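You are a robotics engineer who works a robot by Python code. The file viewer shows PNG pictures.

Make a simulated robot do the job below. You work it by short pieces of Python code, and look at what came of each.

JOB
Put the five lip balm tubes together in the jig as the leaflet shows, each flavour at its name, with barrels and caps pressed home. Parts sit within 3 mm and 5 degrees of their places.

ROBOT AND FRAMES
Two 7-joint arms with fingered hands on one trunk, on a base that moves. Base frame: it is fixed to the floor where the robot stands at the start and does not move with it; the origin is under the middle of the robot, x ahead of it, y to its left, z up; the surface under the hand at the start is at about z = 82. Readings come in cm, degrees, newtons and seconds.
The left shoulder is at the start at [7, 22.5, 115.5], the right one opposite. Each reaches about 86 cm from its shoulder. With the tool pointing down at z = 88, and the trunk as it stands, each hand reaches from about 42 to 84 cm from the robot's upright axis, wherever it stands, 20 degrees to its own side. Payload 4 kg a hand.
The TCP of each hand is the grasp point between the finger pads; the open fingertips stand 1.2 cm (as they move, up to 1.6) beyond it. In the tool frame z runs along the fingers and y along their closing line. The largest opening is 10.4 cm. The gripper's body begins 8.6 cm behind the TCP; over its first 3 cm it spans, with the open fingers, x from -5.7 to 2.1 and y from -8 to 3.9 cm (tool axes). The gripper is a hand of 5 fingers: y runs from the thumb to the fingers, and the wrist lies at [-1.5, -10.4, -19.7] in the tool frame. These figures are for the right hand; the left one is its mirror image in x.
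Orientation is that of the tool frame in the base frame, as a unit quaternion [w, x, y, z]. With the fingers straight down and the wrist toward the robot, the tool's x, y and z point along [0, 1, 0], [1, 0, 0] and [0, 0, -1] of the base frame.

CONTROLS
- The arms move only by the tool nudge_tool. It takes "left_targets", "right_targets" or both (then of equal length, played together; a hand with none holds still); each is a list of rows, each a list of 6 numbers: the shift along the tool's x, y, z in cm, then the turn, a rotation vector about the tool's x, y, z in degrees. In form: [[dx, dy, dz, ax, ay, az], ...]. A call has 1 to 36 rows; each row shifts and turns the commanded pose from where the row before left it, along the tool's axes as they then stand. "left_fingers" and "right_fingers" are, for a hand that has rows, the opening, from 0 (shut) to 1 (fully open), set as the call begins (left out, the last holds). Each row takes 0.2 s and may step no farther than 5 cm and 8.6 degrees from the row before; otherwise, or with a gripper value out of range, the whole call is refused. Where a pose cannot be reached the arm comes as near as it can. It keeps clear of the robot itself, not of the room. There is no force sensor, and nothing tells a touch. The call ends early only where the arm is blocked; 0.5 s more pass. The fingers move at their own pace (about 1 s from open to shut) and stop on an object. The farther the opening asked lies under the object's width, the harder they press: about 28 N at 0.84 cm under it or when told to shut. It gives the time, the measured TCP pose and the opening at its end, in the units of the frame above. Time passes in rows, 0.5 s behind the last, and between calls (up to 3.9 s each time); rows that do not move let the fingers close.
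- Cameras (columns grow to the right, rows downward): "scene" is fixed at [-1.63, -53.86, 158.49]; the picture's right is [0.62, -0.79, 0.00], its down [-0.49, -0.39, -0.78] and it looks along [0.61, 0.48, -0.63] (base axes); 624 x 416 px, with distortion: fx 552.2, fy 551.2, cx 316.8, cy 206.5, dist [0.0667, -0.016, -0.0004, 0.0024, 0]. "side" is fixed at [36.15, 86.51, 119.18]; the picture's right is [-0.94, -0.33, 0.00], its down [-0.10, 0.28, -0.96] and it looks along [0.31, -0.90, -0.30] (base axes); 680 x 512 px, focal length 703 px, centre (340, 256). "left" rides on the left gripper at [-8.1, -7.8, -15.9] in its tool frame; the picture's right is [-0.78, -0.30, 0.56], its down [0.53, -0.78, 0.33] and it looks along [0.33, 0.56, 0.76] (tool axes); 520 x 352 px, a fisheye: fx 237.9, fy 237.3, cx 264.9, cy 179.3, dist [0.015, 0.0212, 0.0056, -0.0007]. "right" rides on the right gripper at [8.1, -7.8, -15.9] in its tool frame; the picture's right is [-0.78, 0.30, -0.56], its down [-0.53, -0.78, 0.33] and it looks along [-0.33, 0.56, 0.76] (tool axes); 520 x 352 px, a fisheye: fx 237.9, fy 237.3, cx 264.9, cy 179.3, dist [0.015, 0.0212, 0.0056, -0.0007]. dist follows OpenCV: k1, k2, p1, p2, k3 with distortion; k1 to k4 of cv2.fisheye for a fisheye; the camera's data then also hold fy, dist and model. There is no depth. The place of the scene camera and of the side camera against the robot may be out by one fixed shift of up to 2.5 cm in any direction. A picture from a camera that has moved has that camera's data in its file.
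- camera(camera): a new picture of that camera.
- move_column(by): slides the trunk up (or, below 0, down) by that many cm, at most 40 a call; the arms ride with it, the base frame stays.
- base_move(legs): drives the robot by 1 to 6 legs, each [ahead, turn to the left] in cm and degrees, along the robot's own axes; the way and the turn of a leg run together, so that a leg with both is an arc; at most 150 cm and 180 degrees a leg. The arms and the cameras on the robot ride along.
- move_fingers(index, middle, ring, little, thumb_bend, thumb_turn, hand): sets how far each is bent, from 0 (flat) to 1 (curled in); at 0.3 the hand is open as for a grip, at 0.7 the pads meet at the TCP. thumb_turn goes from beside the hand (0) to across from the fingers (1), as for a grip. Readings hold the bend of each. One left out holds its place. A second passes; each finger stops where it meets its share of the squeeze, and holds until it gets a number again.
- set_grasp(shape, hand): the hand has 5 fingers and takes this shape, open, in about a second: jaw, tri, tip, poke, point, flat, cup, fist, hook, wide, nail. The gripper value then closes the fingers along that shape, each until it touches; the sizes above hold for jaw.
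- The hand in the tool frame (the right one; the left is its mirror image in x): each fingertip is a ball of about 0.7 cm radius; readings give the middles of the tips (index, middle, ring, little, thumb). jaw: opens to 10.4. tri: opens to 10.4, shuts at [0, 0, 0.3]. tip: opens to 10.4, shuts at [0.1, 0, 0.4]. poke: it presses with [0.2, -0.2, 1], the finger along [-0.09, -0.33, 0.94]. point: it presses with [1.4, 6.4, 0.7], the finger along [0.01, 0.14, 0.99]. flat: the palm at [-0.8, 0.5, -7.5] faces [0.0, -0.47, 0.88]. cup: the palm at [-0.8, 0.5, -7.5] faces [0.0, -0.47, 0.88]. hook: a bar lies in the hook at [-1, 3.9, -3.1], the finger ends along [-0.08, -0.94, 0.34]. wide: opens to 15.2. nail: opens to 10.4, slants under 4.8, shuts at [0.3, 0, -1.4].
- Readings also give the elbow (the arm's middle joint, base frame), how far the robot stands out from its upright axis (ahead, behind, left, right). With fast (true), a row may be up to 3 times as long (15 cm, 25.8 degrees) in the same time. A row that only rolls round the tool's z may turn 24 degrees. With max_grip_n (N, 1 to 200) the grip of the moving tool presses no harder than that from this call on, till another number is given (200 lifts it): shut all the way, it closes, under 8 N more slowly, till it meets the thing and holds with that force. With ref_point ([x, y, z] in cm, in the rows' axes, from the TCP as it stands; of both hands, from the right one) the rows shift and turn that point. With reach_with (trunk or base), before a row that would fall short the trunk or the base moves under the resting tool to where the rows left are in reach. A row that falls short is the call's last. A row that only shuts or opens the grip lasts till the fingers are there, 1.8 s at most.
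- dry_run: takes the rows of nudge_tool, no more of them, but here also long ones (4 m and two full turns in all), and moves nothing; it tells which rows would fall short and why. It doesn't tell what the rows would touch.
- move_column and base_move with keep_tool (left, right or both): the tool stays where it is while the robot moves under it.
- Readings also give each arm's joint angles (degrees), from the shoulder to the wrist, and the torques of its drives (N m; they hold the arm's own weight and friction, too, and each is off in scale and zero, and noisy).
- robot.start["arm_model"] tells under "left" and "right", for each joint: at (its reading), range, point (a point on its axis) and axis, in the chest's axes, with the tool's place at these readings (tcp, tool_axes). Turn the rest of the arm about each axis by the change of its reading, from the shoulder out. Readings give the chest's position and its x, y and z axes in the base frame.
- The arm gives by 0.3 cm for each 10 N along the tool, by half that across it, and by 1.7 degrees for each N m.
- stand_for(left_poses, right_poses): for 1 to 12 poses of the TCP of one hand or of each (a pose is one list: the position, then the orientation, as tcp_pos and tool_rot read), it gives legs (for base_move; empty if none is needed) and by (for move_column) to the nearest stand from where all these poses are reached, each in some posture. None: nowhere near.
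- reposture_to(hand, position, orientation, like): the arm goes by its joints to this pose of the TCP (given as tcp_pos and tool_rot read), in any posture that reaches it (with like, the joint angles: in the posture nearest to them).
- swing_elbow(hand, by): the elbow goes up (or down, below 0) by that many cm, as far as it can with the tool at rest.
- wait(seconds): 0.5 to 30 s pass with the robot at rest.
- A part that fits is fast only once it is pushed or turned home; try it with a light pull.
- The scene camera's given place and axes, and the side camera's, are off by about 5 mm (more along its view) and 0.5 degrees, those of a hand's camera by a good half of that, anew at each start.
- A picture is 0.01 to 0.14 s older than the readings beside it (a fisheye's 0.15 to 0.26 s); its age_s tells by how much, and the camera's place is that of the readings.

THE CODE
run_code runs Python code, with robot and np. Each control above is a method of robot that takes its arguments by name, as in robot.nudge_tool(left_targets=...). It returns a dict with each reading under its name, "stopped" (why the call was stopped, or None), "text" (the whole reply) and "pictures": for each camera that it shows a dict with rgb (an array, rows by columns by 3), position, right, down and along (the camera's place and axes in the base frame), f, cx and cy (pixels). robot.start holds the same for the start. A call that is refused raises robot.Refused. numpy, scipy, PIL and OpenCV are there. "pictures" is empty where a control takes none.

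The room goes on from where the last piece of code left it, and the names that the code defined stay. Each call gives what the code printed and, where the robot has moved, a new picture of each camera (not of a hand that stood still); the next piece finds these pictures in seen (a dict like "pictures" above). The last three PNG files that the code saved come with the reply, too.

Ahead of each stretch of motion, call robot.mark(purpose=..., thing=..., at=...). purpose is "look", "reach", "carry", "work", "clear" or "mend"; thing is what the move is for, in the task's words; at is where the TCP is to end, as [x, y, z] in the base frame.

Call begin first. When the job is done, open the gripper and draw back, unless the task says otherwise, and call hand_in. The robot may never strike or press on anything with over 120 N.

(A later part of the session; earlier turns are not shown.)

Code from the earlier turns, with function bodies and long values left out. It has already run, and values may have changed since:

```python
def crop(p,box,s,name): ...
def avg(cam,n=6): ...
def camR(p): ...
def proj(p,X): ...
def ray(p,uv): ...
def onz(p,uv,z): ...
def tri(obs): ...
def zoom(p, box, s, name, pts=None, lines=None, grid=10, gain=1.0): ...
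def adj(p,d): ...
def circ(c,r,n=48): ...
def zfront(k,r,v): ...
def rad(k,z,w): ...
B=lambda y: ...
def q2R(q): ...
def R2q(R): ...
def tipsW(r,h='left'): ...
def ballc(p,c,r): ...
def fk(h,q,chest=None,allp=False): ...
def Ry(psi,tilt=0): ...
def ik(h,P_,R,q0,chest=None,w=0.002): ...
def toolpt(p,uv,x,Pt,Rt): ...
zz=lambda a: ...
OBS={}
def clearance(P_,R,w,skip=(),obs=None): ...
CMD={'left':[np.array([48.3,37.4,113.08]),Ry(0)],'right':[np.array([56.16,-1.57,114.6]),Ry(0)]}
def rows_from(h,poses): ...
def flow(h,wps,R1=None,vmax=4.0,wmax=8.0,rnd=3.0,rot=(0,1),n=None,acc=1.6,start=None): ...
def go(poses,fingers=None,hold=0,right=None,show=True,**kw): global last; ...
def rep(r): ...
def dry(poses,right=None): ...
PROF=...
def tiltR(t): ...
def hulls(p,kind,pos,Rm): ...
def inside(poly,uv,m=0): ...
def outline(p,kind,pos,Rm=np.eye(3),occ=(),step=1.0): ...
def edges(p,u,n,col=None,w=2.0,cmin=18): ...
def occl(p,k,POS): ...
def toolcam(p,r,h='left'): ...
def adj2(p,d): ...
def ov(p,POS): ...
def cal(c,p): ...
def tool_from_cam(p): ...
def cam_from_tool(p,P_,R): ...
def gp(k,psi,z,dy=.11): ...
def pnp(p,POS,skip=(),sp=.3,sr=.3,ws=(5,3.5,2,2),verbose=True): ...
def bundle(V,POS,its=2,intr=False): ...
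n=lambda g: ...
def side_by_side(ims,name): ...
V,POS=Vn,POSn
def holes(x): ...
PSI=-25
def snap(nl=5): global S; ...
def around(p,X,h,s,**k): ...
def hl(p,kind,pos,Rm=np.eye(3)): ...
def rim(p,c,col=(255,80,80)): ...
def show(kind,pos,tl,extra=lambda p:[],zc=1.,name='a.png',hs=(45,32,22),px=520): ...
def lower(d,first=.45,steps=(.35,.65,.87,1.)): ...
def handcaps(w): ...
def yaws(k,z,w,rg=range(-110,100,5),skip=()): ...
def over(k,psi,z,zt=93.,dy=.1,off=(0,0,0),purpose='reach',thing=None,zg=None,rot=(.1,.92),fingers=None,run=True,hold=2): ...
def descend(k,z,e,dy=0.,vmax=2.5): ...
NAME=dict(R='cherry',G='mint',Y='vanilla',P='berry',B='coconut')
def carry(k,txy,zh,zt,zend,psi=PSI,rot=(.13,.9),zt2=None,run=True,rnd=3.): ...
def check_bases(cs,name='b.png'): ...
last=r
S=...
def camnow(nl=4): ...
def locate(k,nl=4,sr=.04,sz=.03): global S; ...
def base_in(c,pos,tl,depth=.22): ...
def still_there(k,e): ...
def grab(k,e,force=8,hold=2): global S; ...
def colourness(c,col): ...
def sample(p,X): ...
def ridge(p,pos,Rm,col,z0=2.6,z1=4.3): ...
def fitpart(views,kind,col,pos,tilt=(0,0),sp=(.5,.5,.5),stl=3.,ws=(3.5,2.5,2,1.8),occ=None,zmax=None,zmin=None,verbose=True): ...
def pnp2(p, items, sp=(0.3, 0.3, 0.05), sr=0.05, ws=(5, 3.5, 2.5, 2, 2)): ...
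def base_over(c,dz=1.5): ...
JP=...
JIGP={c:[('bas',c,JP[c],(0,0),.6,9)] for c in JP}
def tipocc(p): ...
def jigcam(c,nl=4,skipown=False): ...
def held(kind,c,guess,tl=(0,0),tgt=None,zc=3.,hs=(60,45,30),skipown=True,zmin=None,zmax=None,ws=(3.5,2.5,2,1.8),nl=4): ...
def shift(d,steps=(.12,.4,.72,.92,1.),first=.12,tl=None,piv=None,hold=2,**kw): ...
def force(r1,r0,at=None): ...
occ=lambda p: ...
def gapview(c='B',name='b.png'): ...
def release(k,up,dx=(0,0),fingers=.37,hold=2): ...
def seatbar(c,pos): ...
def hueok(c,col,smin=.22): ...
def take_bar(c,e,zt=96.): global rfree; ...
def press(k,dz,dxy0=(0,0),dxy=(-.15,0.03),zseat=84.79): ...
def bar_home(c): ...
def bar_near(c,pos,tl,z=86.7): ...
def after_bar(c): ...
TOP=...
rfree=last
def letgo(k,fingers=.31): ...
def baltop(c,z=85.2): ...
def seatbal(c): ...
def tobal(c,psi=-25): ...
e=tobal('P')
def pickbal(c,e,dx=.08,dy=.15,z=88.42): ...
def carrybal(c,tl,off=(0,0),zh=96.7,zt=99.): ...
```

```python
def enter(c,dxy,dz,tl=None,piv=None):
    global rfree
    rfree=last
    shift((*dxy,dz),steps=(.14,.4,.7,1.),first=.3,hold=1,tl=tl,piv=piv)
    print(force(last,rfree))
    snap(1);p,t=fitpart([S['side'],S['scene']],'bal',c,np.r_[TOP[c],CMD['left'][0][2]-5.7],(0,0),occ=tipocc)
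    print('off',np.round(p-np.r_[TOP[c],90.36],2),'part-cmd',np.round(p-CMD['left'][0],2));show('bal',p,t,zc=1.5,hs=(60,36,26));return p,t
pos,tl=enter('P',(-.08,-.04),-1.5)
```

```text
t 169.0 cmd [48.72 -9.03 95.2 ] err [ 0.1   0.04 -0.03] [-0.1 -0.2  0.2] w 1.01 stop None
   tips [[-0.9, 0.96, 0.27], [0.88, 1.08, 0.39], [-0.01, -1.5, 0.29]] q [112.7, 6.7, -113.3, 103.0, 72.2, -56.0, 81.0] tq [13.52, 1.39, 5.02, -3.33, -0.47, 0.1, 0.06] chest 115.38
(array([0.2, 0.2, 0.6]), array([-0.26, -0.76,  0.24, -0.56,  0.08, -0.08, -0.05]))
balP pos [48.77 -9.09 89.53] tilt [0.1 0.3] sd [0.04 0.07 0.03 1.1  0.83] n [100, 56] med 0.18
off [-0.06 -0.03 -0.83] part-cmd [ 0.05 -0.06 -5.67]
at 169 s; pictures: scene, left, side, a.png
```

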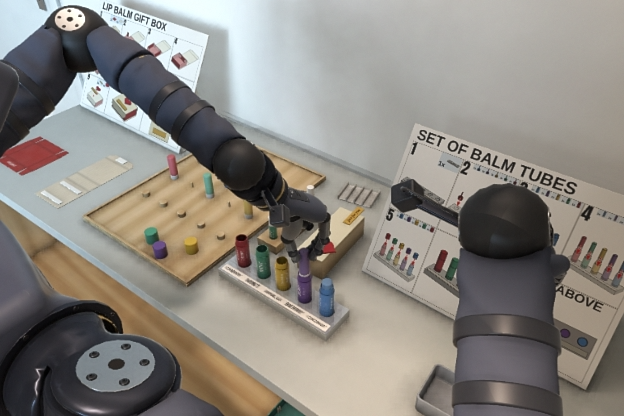

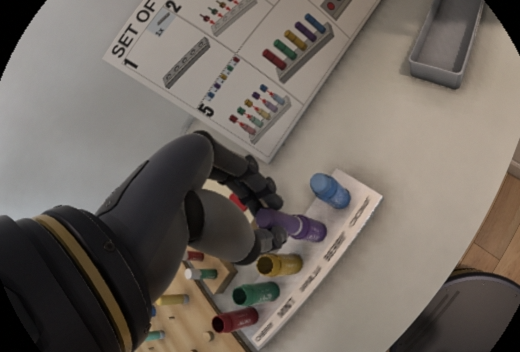

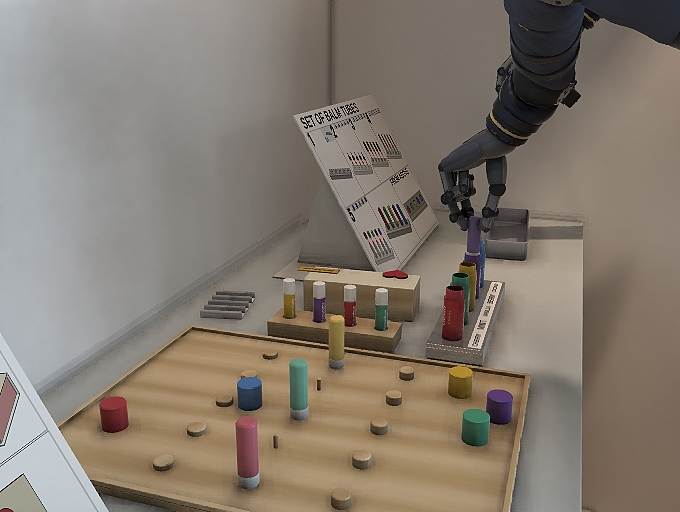

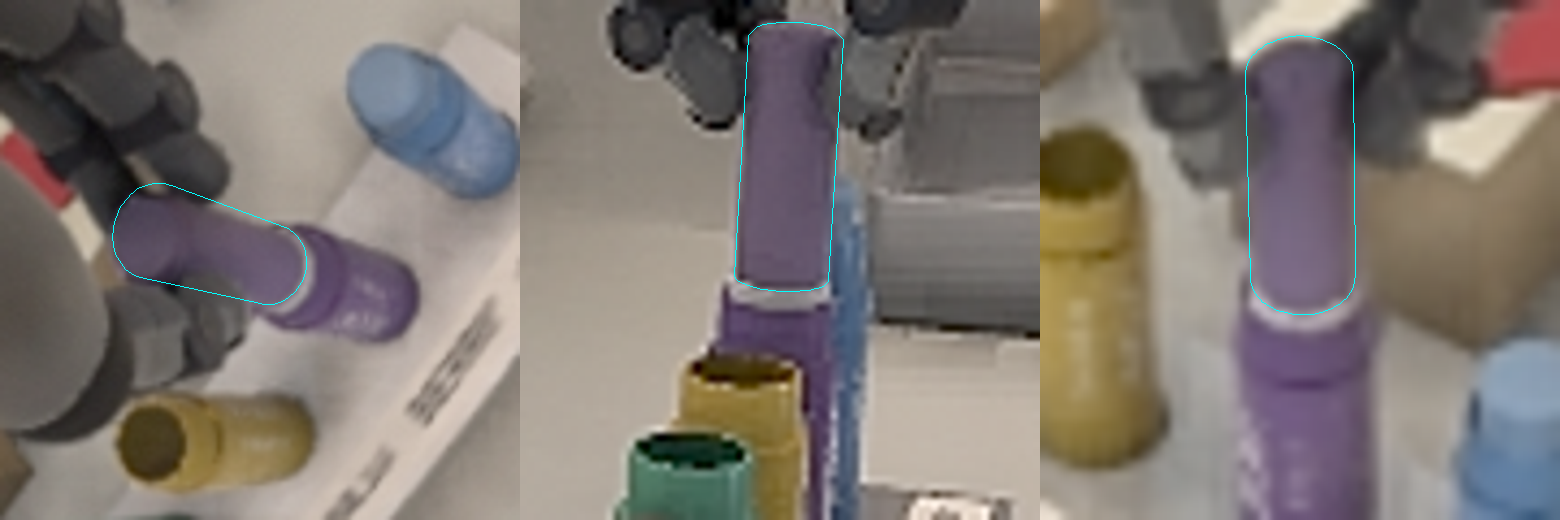

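```python
def sink(c,dxy=(0,-.05),z=91.45):
    shift((*dxy,z-CMD['left'][0][2]),steps=(.12,.32,.56,.78,.93,1.),first=.5,hold=0)
    F=force(last,rfree);print(F)
    assert F[0][2]<4.5 and last['left_tcp_pos'][2]<z+.35
    letgo('bal'+c);p=baltop(c);seatbal(c);return p
pos=sink('P',(.03,-.05))
```

```text
t 170.7 cmd [48.75 -9.08 91.45] err [ 0.33 -0.07  0.2 ] [-0.1 -0.5  0.4] w 1.06 stop None
   tips [[-0.9, 0.96, 0.27], [0.91, 0.96, 0.33], [-0.1, -1.59, 0.34]] q [109.3, 5.4, -116.2, 102.4, 66.8, -54.2, 84.6] tq [11.71, 0.5, 3.28, -0.96, 0.3, 0.06, 0.06] chest 115.36
(array([ 3.6, -1.2,  4.2]), array([ 0.23, -0.72, -0.07, -0.11,  0.02, -0.04,  0.02]))
t 172.4 cmd [48.75 -9.08 91.45] err [ 0.21  0.06 -0.1 ] [-0.1  0.   0.4] w 3.28 stop None
   tips [[-0.93, 2.27, 0.4], [0.94, 2.45, 0.42], [0.0, -2.44, 0.26]] q [109.1, 5.3, -116.4, 102.4, 66.7, -54.1, 84.7] tq [14.59, 1.69, 5.11, -2.6, -0.48, -0.02, 0.11] chest 115.35
pnp n 280 med 0.251 d [-0.58 -0.09 -0.03  0.02 -0.5  -0.5 ]
balP pos [48.83 -9.08 85.2 ] tilt [ 0.4 -2.1] sd [0.19 0.14 0.04 1.45 2.  ] n [25, 27, 55] med 0.2
top [48.61 -9.12 91.38]
at 172 s; pictures: scene, left, side, a.png
```

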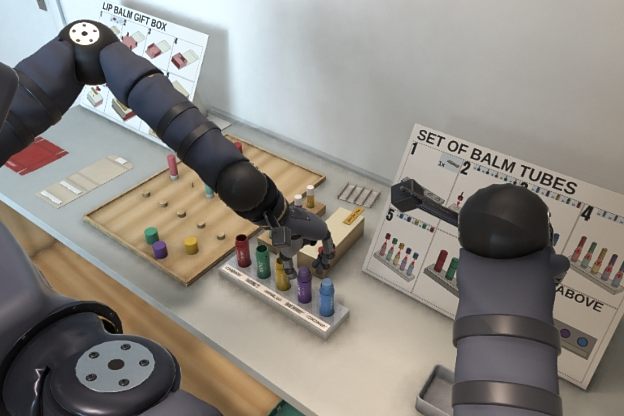

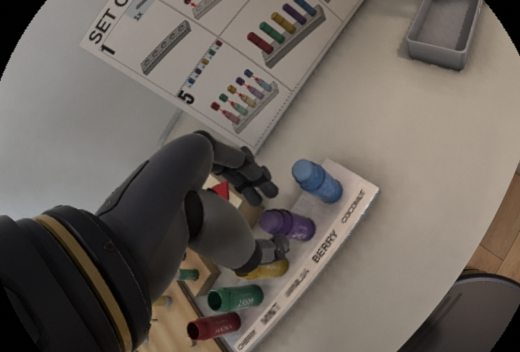

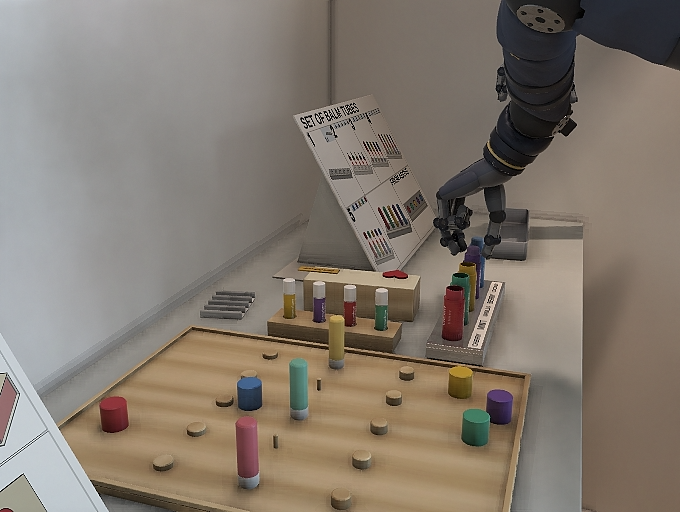

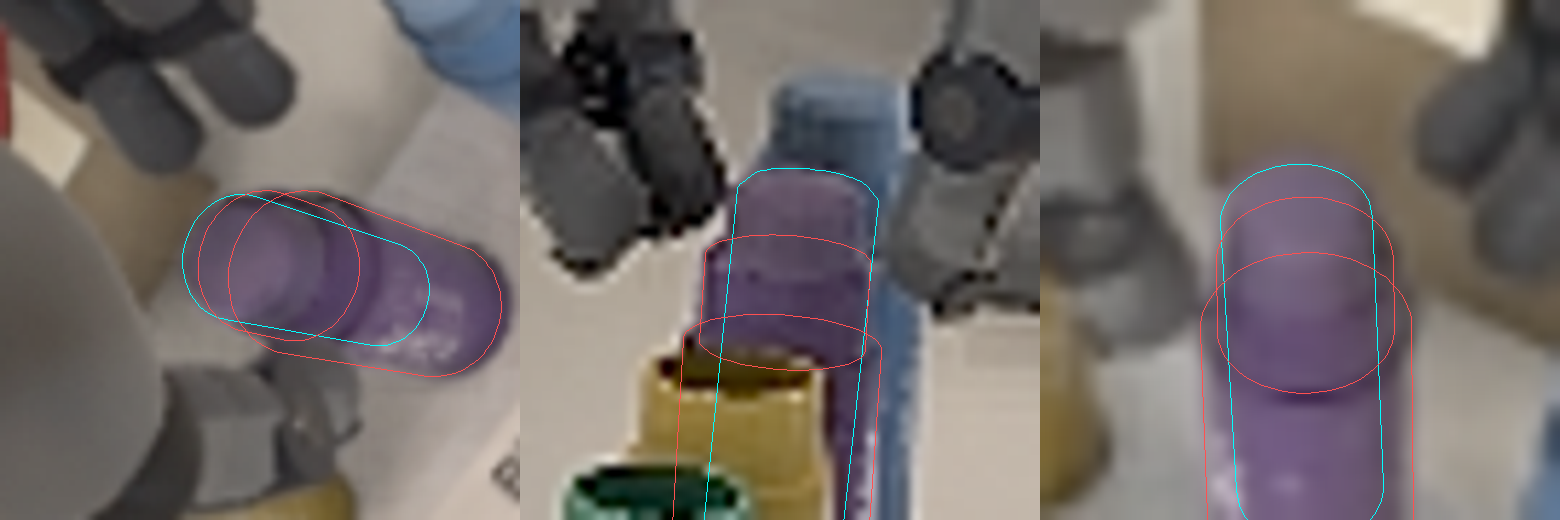

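```python
e=tobal('Y')
```

```text
10 rows [np.float64(1.0), np.float64(2.8), np.float64(3.8), np.float64(3.6), np.float64(4.1), np.float64(4.1), np.float64(4.8), np.float64(3.9), np.float64(2.0), np.float64(1.3)]
t 175.1 cmd [60.13 16.44 90.7 ] err [-0.17 -0.22 -0.19] [ 0.1 -0.1  0.1] w 3.27 stop None
   tips [[-0.93, 2.27, 0.4], [0.95, 2.33, 0.35], [0.0, -2.44, 0.26]] q [107.6, 42.0, -122.9, 99.5, 73.3, -36.8, 44.0] tq [14.94, -1.11, 5.72, -1.9, -0.15, 0.44, 0.07] chest 115.17
pnp n 177 med 0.108 d [-0.01  0.06  0.12 -0.01 -0.01  0.12 -0.19]
tool-cmd [-0.04 -0.22 -0.17] [ 0.02 -0.05  0.16] tool-reading [ 0.13 -0.    0.02] part in tool [0.16 0.23 7.93]
at 175 s; pictures: scene, left, side, a.png
```

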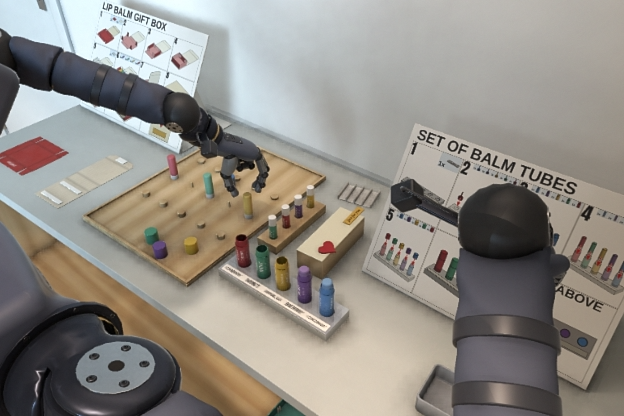

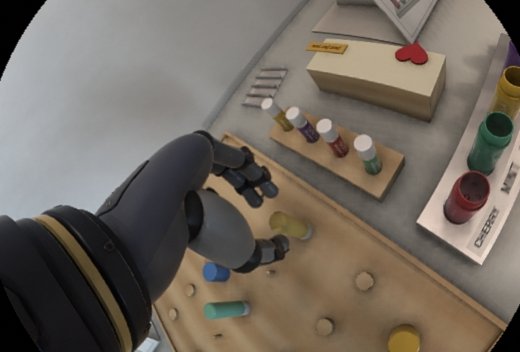

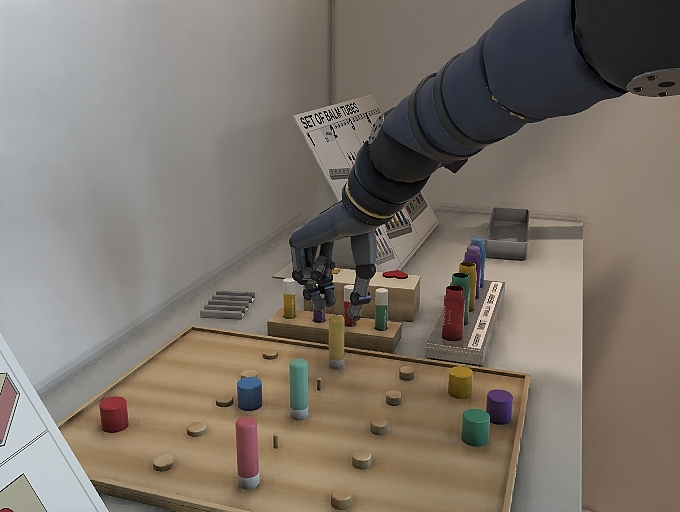

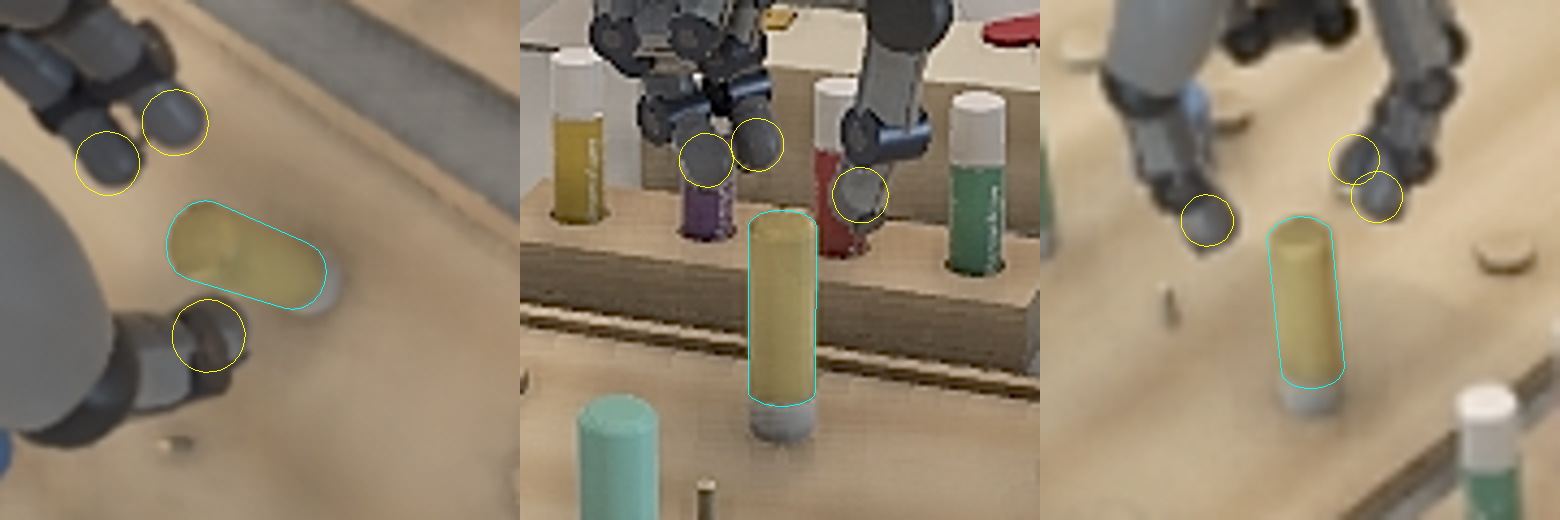

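```python
EM=np.array([.17,-.14,-.1])
a,pos,tl=pickbal('Y',.6*e+.4*EM,dx=.05,dy=0.,z=88.45)
```

```text
t 176.0 cmd [60.31 16.41 88.45] err [ 0.13 -0.16 -0.08] [ 0.1 -0.1  0.1] w 3.27 stop None
   tips [[-0.93, 2.27, 0.4], [0.95, 2.33, 0.35], [0.0, -2.44, 0.26]] q [104.6, 41.4, -123.0, 98.0, 70.3, -35.2, 45.4] tq [14.78, -1.02, 5.7, -1.56, -0.34, 0.53, 0.13] chest 115.17
colour share 1.0
t 177.5 cmd [60.31 16.41 88.45] err [ 0.12 -0.17 -0.07] [ 0.1 -0.1  0.1] w 1.32 stop None
   tips [[-0.84, 1.26, 0.36], [0.95, 1.2, 0.47], [0.04, -1.58, 0.37]] q [104.6, 41.5, -123.0, 98.0, 70.3, -35.2, 45.4] tq [14.46, -1.49, 5.73, -1.95, -0.29, 0.52, 0.13] chest 115.17
pnp n 131 med 0.076 d [-0.14  0.09  0.03  0.02 -0.    0.18 -0.13]
tool-cmd [ 0.12 -0.12 -0.14] part in tool [-0.05 -0.04  5.71]
balY pos [60.34 16.29 82.64] tilt [-0.  -0.9] sd [0.02 0.03 0.02 0.39 0.39] n [93, 48, 98] med 0.2
moved [-0.03  0.02  0.04] top in tool [-0.07 -0.16  0.27]
at 177 s; pictures: scene, left, side, a.png
```

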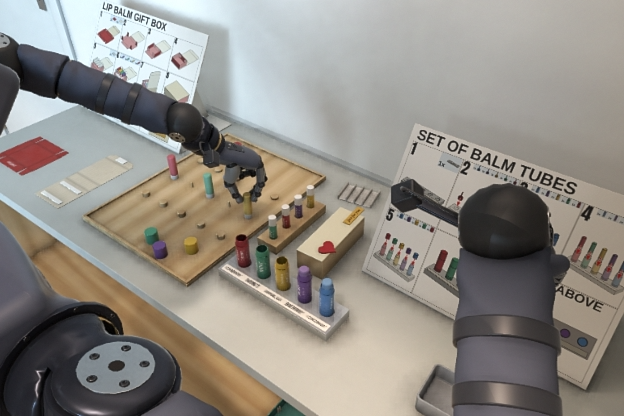

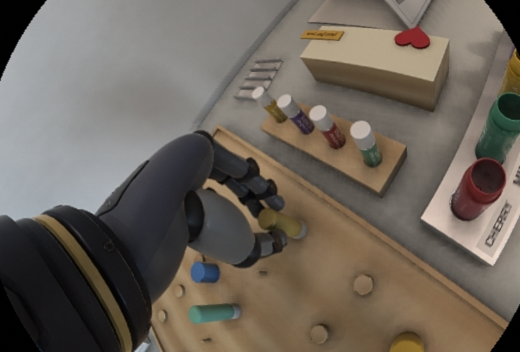

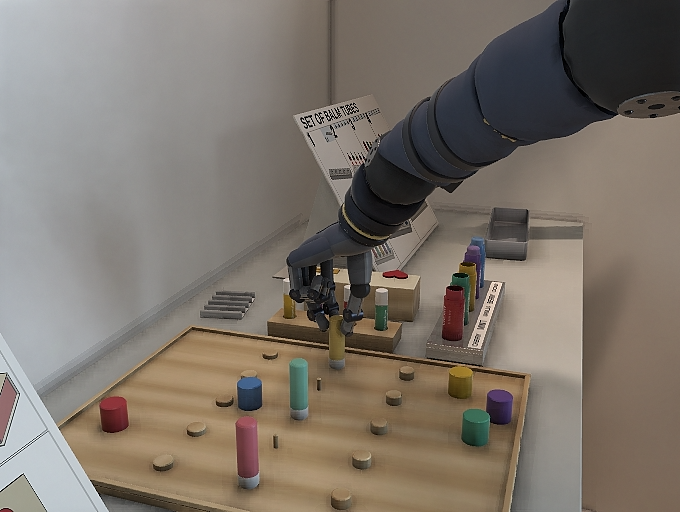

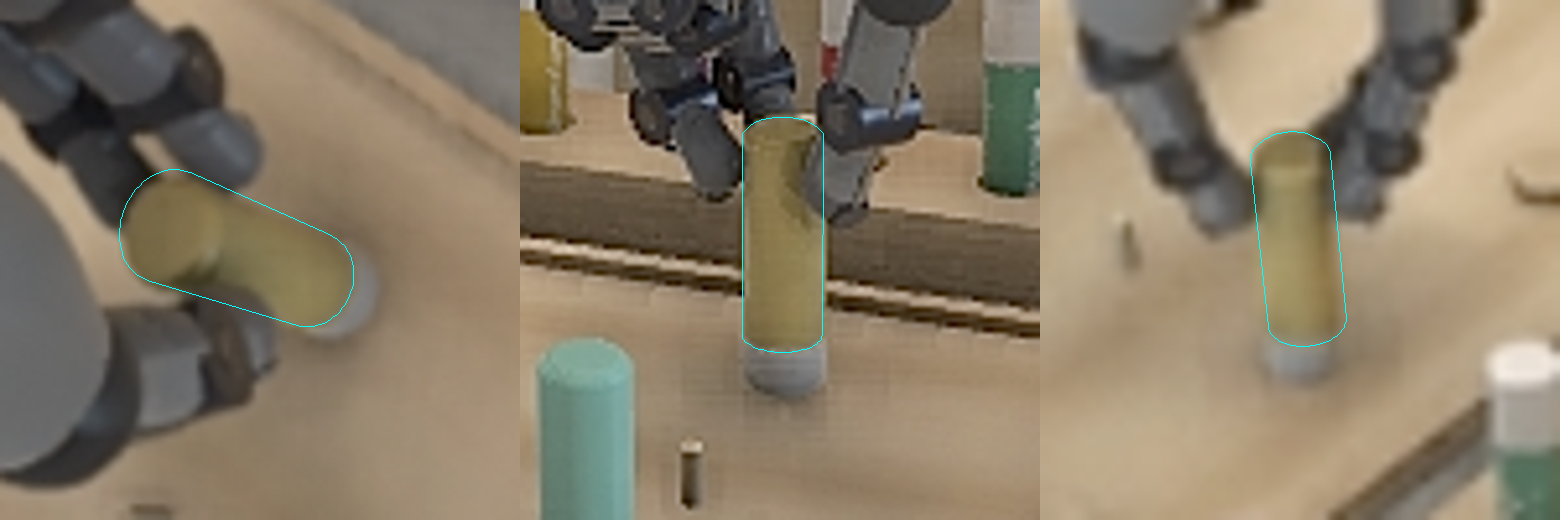

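```python
pos,tl=carrybal('Y',(-.6,.4),off=(-.15,.03),zh=96.8)
```

```text
11 rows, stick clearance 2.59
t 180.2 cmd [48.67 -3.83 96.8 ] err [0.1  0.07 0.08] [-0.2 -0.   0.1] w 1.08 stop None
   tips [[-0.96, 1.11, 0.33], [0.88, 1.19, 0.43], [0.04, -1.58, 0.37]] q [114.6, 17.2, -113.5, 112.8, 66.4, -56.1, 82.1] tq [13.67, 1.29, 5.2, -2.71, -0.52, 0.14, 0.08] chest 115.38
pnp n 293 med 0.206 d [-0.27 -0.17 -0.17  0.63 -0.01 -0.61]
balY pos [48.81 -3.97 91.12] tilt [-0.5 -0.1] sd [0.03 0.06 0.02 1.23 0.69] n [100, 59] med 0.12
balY pos [48.56 -4.08 91.11] tilt [-1.6  3.9] sd [0.04 0.03 0.02 0.52 0.73] n [85, 65, 74] med 0.23
off [-0.06 -0.13  0.75] part-cmd [-0.11 -0.25 -5.69]
at 180 s; pictures: scene, left, side, a.png
```

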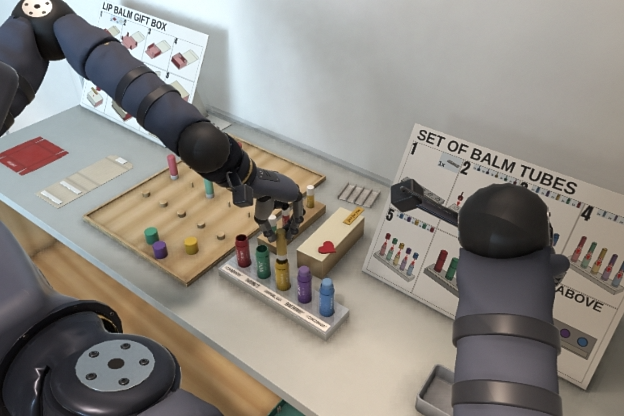

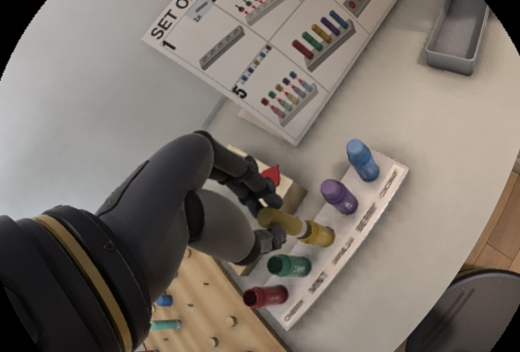

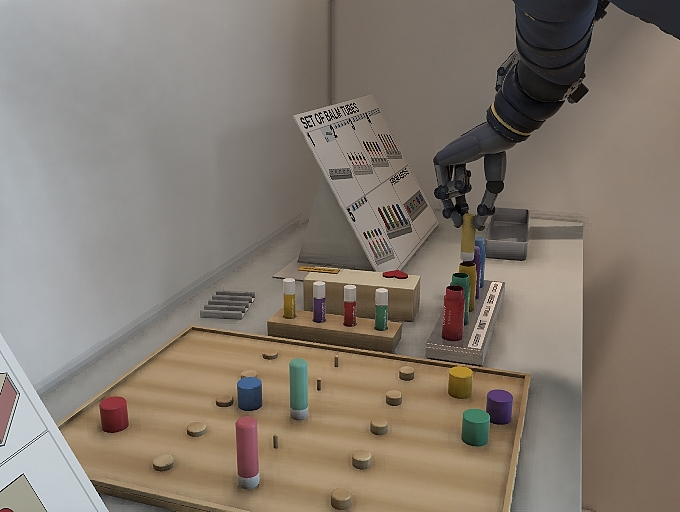

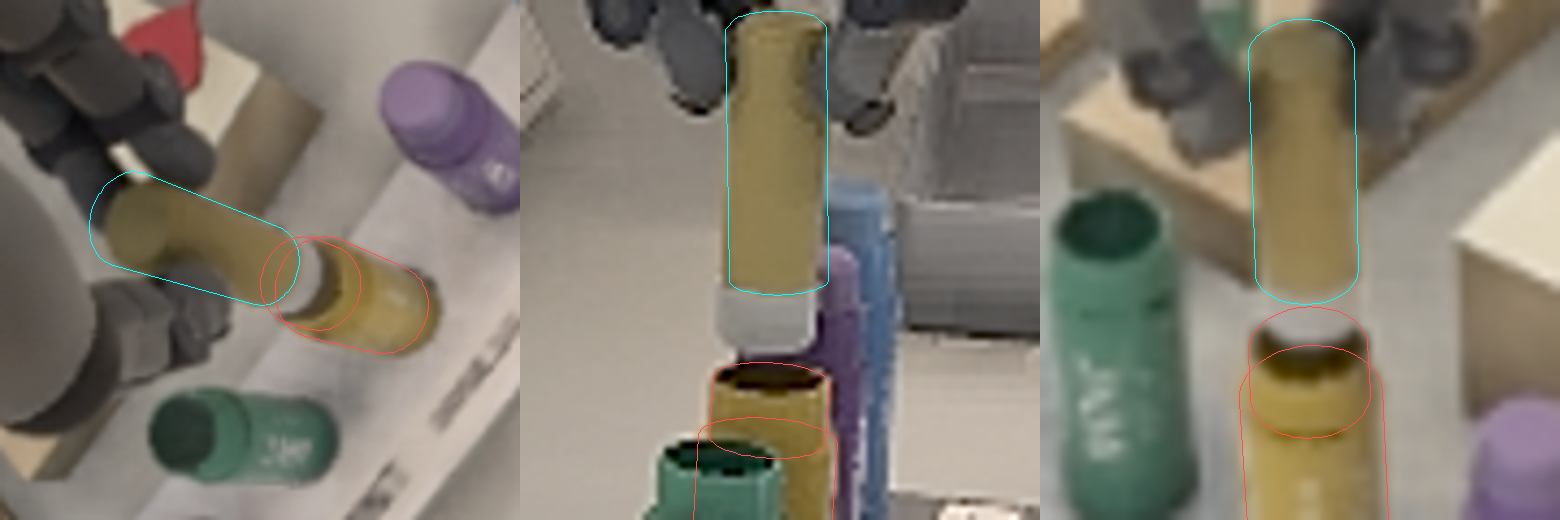

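```python
PROF['full']=[[(0.56,1.28),(5.8,1.29)],[(5.8,1.08),(6.98,1.07)],[(6.98,.91),(7.83,.91),(7.96,.79)]]
FILLED={'B','P'}
def refit(cs,views=('side','scene'),extra=lambda p:[],upd=True,stl=.4):
    for c in cs:
        kind='full' if c in FILLED else 'tube'
        others=lambda p,c=c:[h for j in 'BPYGR' if j!=c and np.linalg.norm(JP[j]-p['position'])<np.linalg.norm(JP[c]-p['position']) for h in hl(p,'full' if j in FILLED else 'tube',JP[j])]
        pos,tl=fitpart([S[v] for v in views],kind,c,JP[c].copy(),occ=lambda p:tipocc(p)+others(p)+extra(p),zmin=.7,ws=(2.5,2,1.8),stl=stl,sp=(.3,.3,.05))
        t=pos+tiltR(tl)@[0,0,6.97];m=pos+tiltR(tl)@[0,0,4.5];print('   top',np.round(t,2),'was',np.round(TOP[c],2))
        if upd:
            seatbar(c,m);TOP[c]=(t[:2]+m[:2])/2
            if c in FILLED:seatbal(c);JIGP[c]=[('full',c,np.r_[m[:2],83.39],(0,0),.8,9)]
snap(1)
bo=lambda p:hl(p,'bal',np.array([48.81,-3.97,91.12]))+hl(p,'cup',np.array([48.81,-3.97,91.12]))
refit('BPGR',extra=bo);refit('Y',extra=bo,upd=False)
pos,tl=held('bal','Y',np.array([48.81,-3.97,91.12]),(0,0),tgt=np.r_[TOP['Y'],90.36],zc=1.5,hs=(60,36,26),skipown=True)
```

```text
fullB pos [ 48.92 -14.02  83.41] tilt [-0.4 -0.1] sd [0.03 0.06 0.03 0.67 0.44] n [74, 77] med 0.18
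   top [ 48.91 -13.98  90.38] was [ 48.94 -14.11]
fullP pos [48.89 -8.97 83.45] tilt [ 0.7 -0.8] sd [0.05 0.06 0.03 0.64 0.47] n [71, 78] med 0.21
   top [48.79 -9.05 90.42] was [48.83 -9.06]
tubeG pos [48.72  0.91 83.41] tilt [ 0.2 -0.2] sd [0.04 0.06 0.02 0.67 0.43] n [91, 73] med 0.19
   top [48.7   0.9  90.38] was [48.71  0.92]
tubeR pos [48.55  6.06 83.4 ] tilt [0.2 0. ] sd [0.03 0.06 0.02 0.68 0.32] n [160, 85] med 0.19
   top [48.55  6.03 90.37] was [48.55  5.97]
tubeY pos [48.63 -3.95 83.4 ] tilt [ 0.5 -0.2] sd [0.04 0.07 0.05 0.87 0.51] n [75, 61] med 0.14
   top [48.6  -4.01 90.37] was [48.62 -3.95]
pnp n 259 med 0.208 d [-0.14 -0.   -0.04  0.01  0.01  0.03]
balY pos [48.81 -3.96 91.12] tilt [-0.4 -0. ] sd [0.04 0.07 0.02 1.39 0.71] n [98, 58] med 0.13
balY pos [48.73 -3.98 91.11] tilt [-0.8  1.2] sd [0.04 0.03 0.02 0.52 0.78] n [92, 60, 81] med 0.21
off [ 0.11 -0.03  0.75] part-cmd [ 0.06 -0.15 -5.69]
at 180 s; pictures: a.png
```

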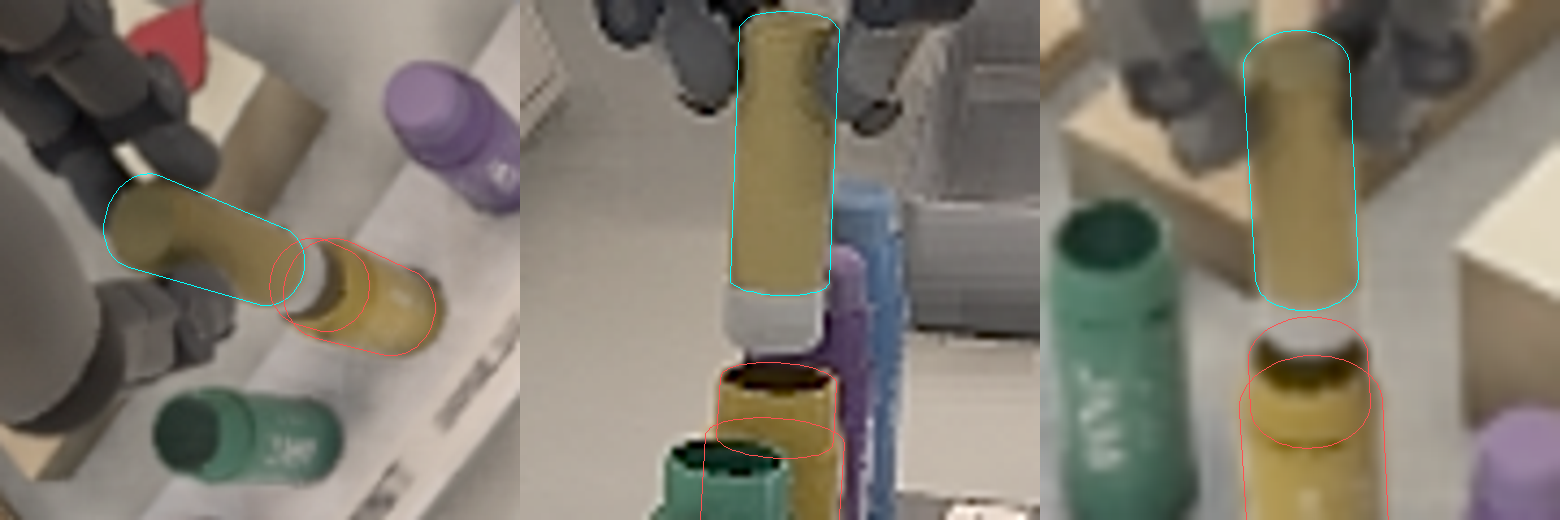

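```python
pos,tl=enter('Y',(-.17,.02),-1.5)
```

```text
t 181.3 cmd [48.5  -3.81 95.3 ] err [0.3  0.01 0.03] [-0.2 -0.   0.1] w 1.08 stop None
   tips [[-0.96, 1.11, 0.33], [0.88, 1.19, 0.43], [0.04, -1.58, 0.37]] q [113.5, 16.6, -115.3, 112.9, 63.8, -55.0, 84.2] tq [13.61, 0.45, 5.06, -2.6, -0.66, 0.06, 0.16] chest 115.34
(array([-0.7,  0.5,  0.7]), array([ 0.11, -0.77, -0.03,  0.28, -0.08, -0.11,  0.07]))
balY pos [48.8  -3.95 89.65] tilt [-0.8  0.1] sd [0.04 0.07 0.02 1.34 0.69] n [108, 59] med 0.15
off [ 0.18 -0.   -0.71] part-cmd [ 0.3  -0.14 -5.65]
at 181 s; pictures: scene, left, side, a.png
```

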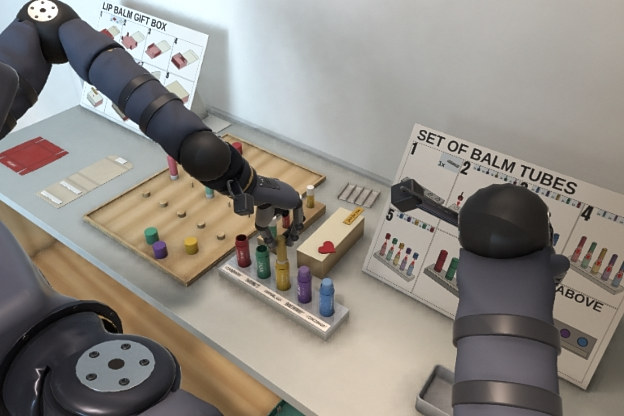

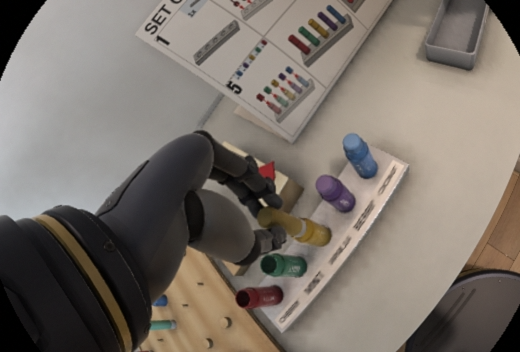

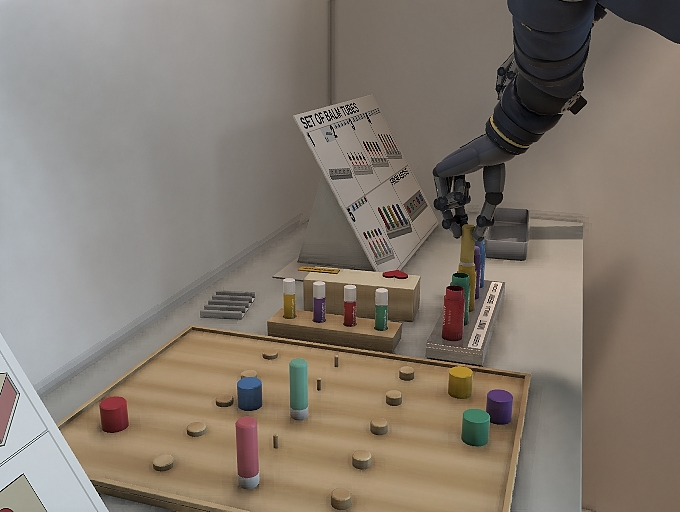

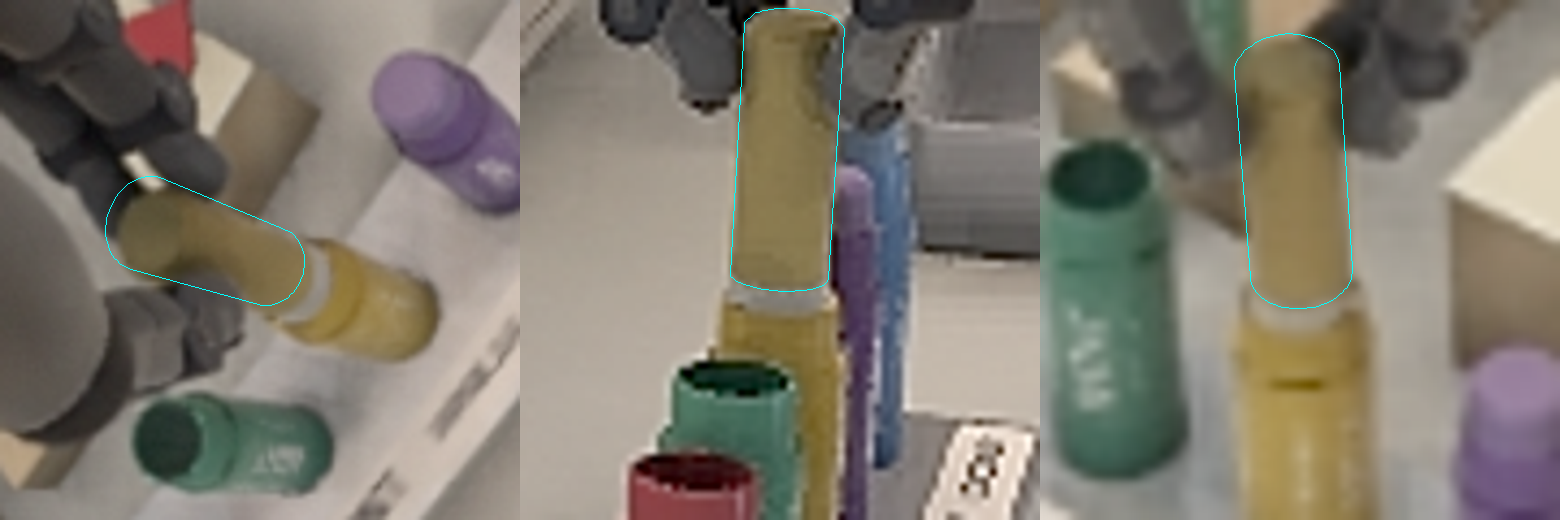

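```python
TOP['Y']=np.array([48.75,-4.0])
pos=sink('Y',(-.02,-.08),z=91.6);FILLED.add('Y')
```

```text
t 182.8 cmd [48.48 -3.89 91.6 ] err [0.23 0.09 0.15] [-0.1 -0.1  0.1] w 1.34 stop None
   tips [[-0.96, 1.11, 0.33], [0.9, 1.11, 0.29], [0.04, -1.58, 0.37]] q [108.7, 15.6, -117.0, 112.4, 57.1, -55.0, 87.7] tq [12.78, -0.02, 4.32, -1.67, -0.29, -0.07, 0.16] chest 115.35
(array([ 1.1, -0.6,  1.8]), array([ 0.11, -1.07, -0.08,  0.39, -0.1 , -0.18,  0.11]))
t 184.3 cmd [48.48 -3.89 91.6 ] err [ 0.24  0.01 -0.02] [-0.2 -0.   0.1] w 3.24 stop None
   tips [[-0.91, 2.32, 0.45], [0.89, 2.26, 0.37], [0.0, -2.49, 0.28]] q [108.7, 15.6, -117.1, 112.5, 57.1, -54.9, 87.7] tq [13.98, 0.78, 5.1, -2.17, -0.61, -0.02, 0.11] chest 115.34
pnp n 295 med 0.209 d [-0.11  0.11 -0.04 -0.11  0.   -0.04]
balY pos [48.69 -3.99 85.2 ] tilt [-1.1 -0.2] sd [0.13 0.18 0.03 1.78 1.37] n [29, 19, 55] med 0.28
top [48.67 -3.87 91.38]
at 184 s; pictures: scene, left, side, a.png
```

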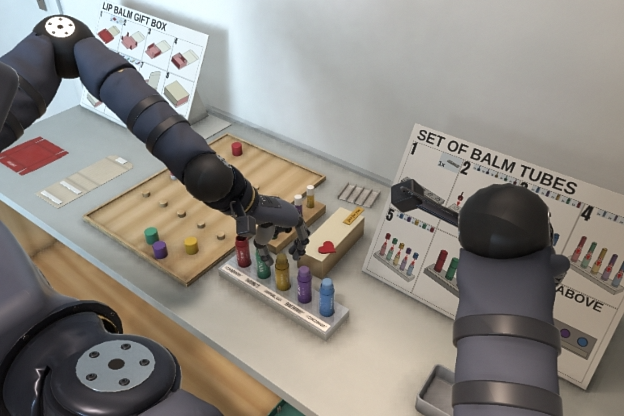

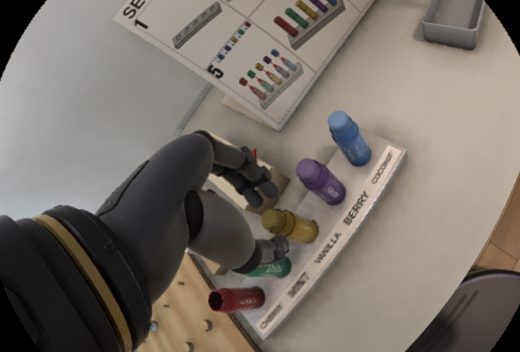

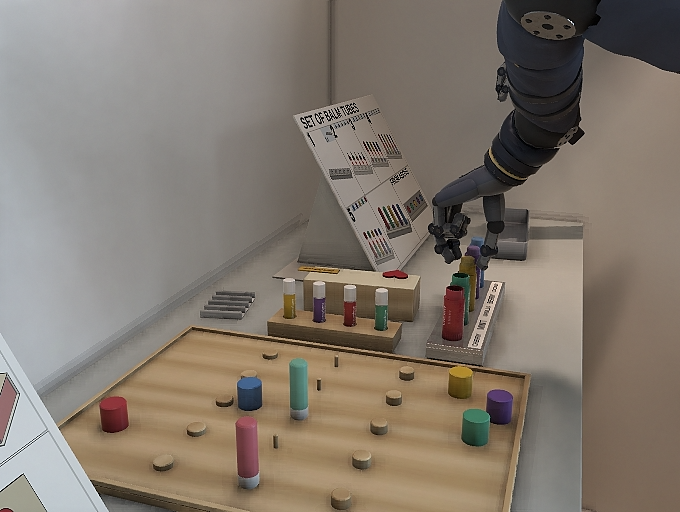

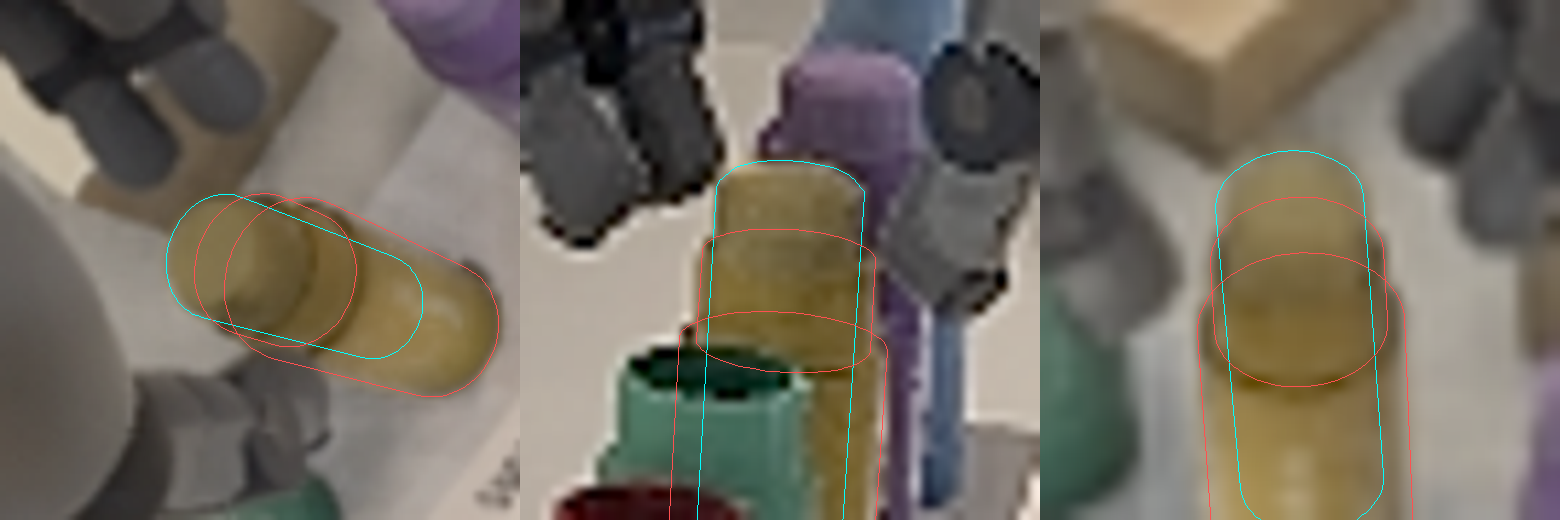

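```python
refit('Y',views=('side','scene','left'))
e=tobal('G')
```

```text
fullY pos [48.53 -4.05 83.43] tilt [-1.3  1.2] sd [0.04 0.03 0.02 0.3  0.42] n [95, 71, 101] med 0.19
   top [48.67 -3.9  90.39] was [48.75 -4.  ]
12 rows [np.float64(1.0), np.float64(2.8), np.float64(3.8), np.float64(3.6), np.float64(4.4), np.float64(5.6), np.float64(8.1), np.float64(7.9), np.float64(5.2), np.float64(3.7), np.float64(1.9), np.float64(1.3)]
t 187.2 cmd [59.93 28.43 90.7 ] err [0.28 0.2  0.03] [0.  0.  0.1] w 3.24 stop None
   tips [[-0.91, 2.32, 0.45], [0.89, 2.26, 0.37], [0.0, -2.49, 0.28]] q [107.3, 57.3, -122.7, 95.5, 88.1, -35.1, 15.5] tq [13.36, -2.26, 5.96, -1.47, -0.11, 0.71, 0.15] chest 115.43
pnp n 290 med 0.11 d [-0.22 -0.02 -0.    0.02  0.02  0.13 -0.09]
tool-cmd [ 0.2   0.14 -0.07] [0.02 0.02 0.17] tool-reading [-0.09 -0.07 -0.1 ] part in tool [-0.26  0.18  8.03]
at 187 s; pictures: scene, left, side, a.png
```

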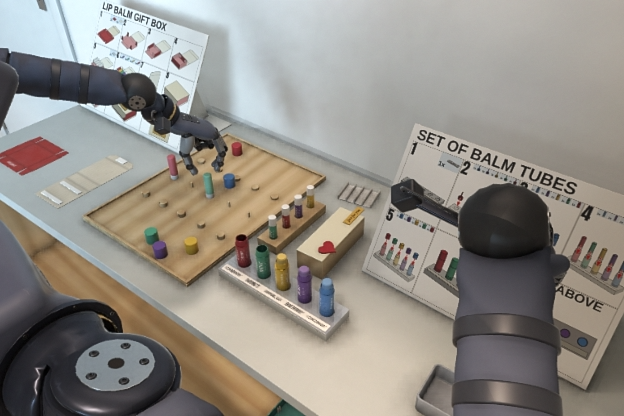

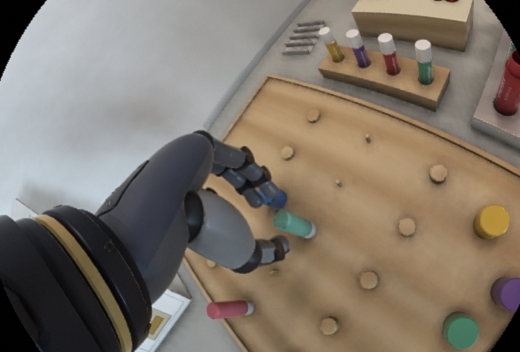

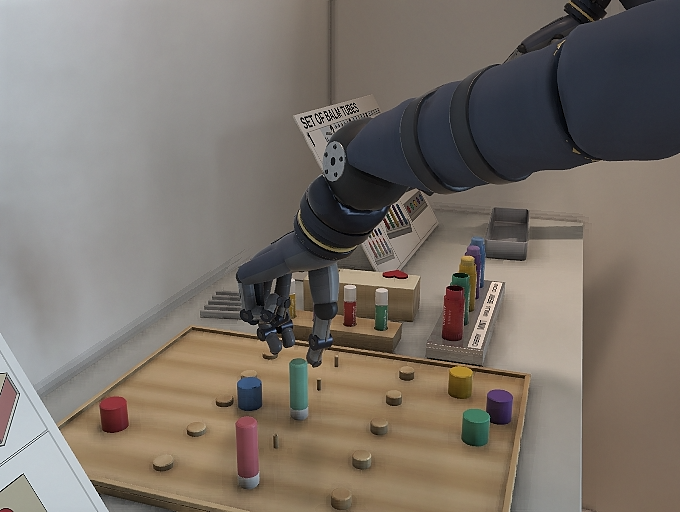

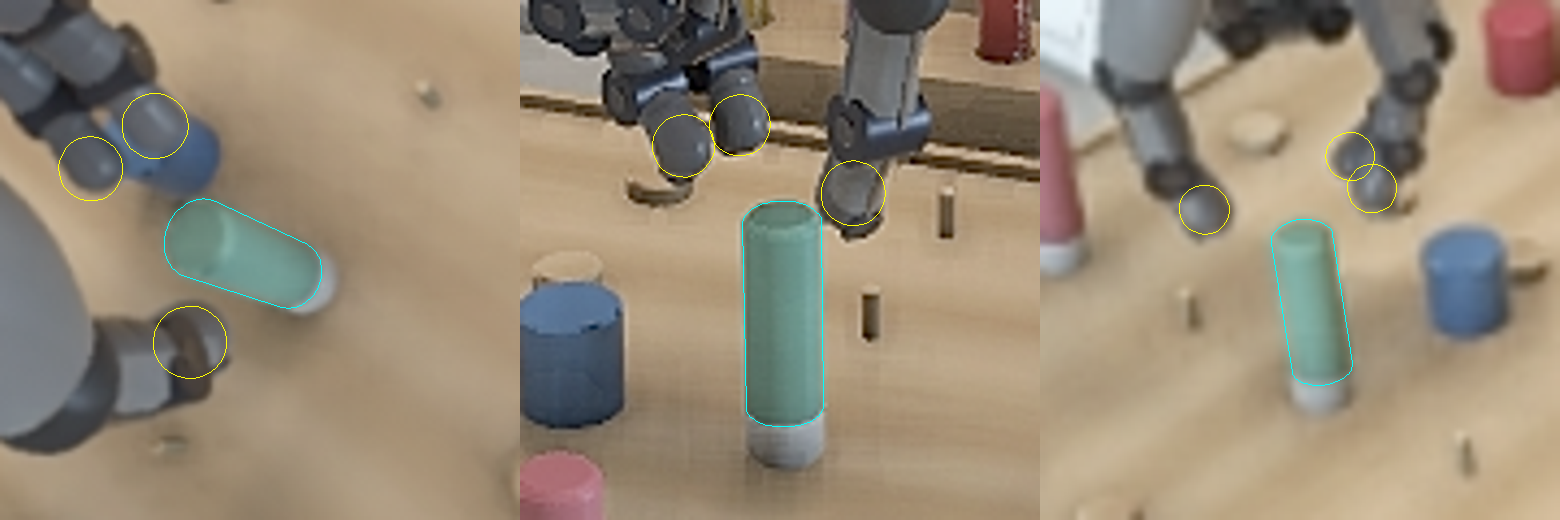

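```python
a,pos,tl=pickbal('G',.6*e+.4*EM,dx=.03,dy=-.04,z=88.45)
```

```text
t 188.2 cmd [60.01 28.18 88.45] err [ 0.11  0.22 -0.08] [0.  0.2 0.1] w 3.24 stop None
   tips [[-0.91, 2.32, 0.45], [0.89, 2.26, 0.37], [0.0, -2.49, 0.28]] q [104.3, 56.2, -123.0, 94.6, 85.5, -32.5, 17.4] tq [13.13, -2.43, 5.97, -1.5, -0.08, 0.79, 0.15] chest 115.43
colour share 1.0
t 189.7 cmd [60.01 28.18 88.45] err [ 0.12  0.22 -0.04] [0.  0.  0.1] w 1.15 stop None
   tips [[-0.8, 1.19, 0.42], [0.85, 0.96, 0.46], [-0.03, -1.66, 0.32]] q [104.3, 56.3, -123.0, 94.7, 85.5, -32.5, 17.4] tq [13.11, -1.99, 5.97, -1.32, 0.01, 0.65, 0.13] chest 115.43
pnp n 161 med 0.109 d [-0.01 -0.03 -0.02 -0.09  0.    0.2  -0.06]
tool-cmd [ 0.25  0.12 -0.16] part in tool [-0.07 -0.06  5.69]
balG pos [60.1  28.28 82.63] tilt [0.1 0.3] sd [0.02 0.02 0.02 0.29 0.4 ] n [113, 58, 120] med 0.14
moved [-0.07  0.02  0.03] top in tool [-0.09 -0.1   0.26]
at 190 s; pictures: scene, left, side, a.png
```

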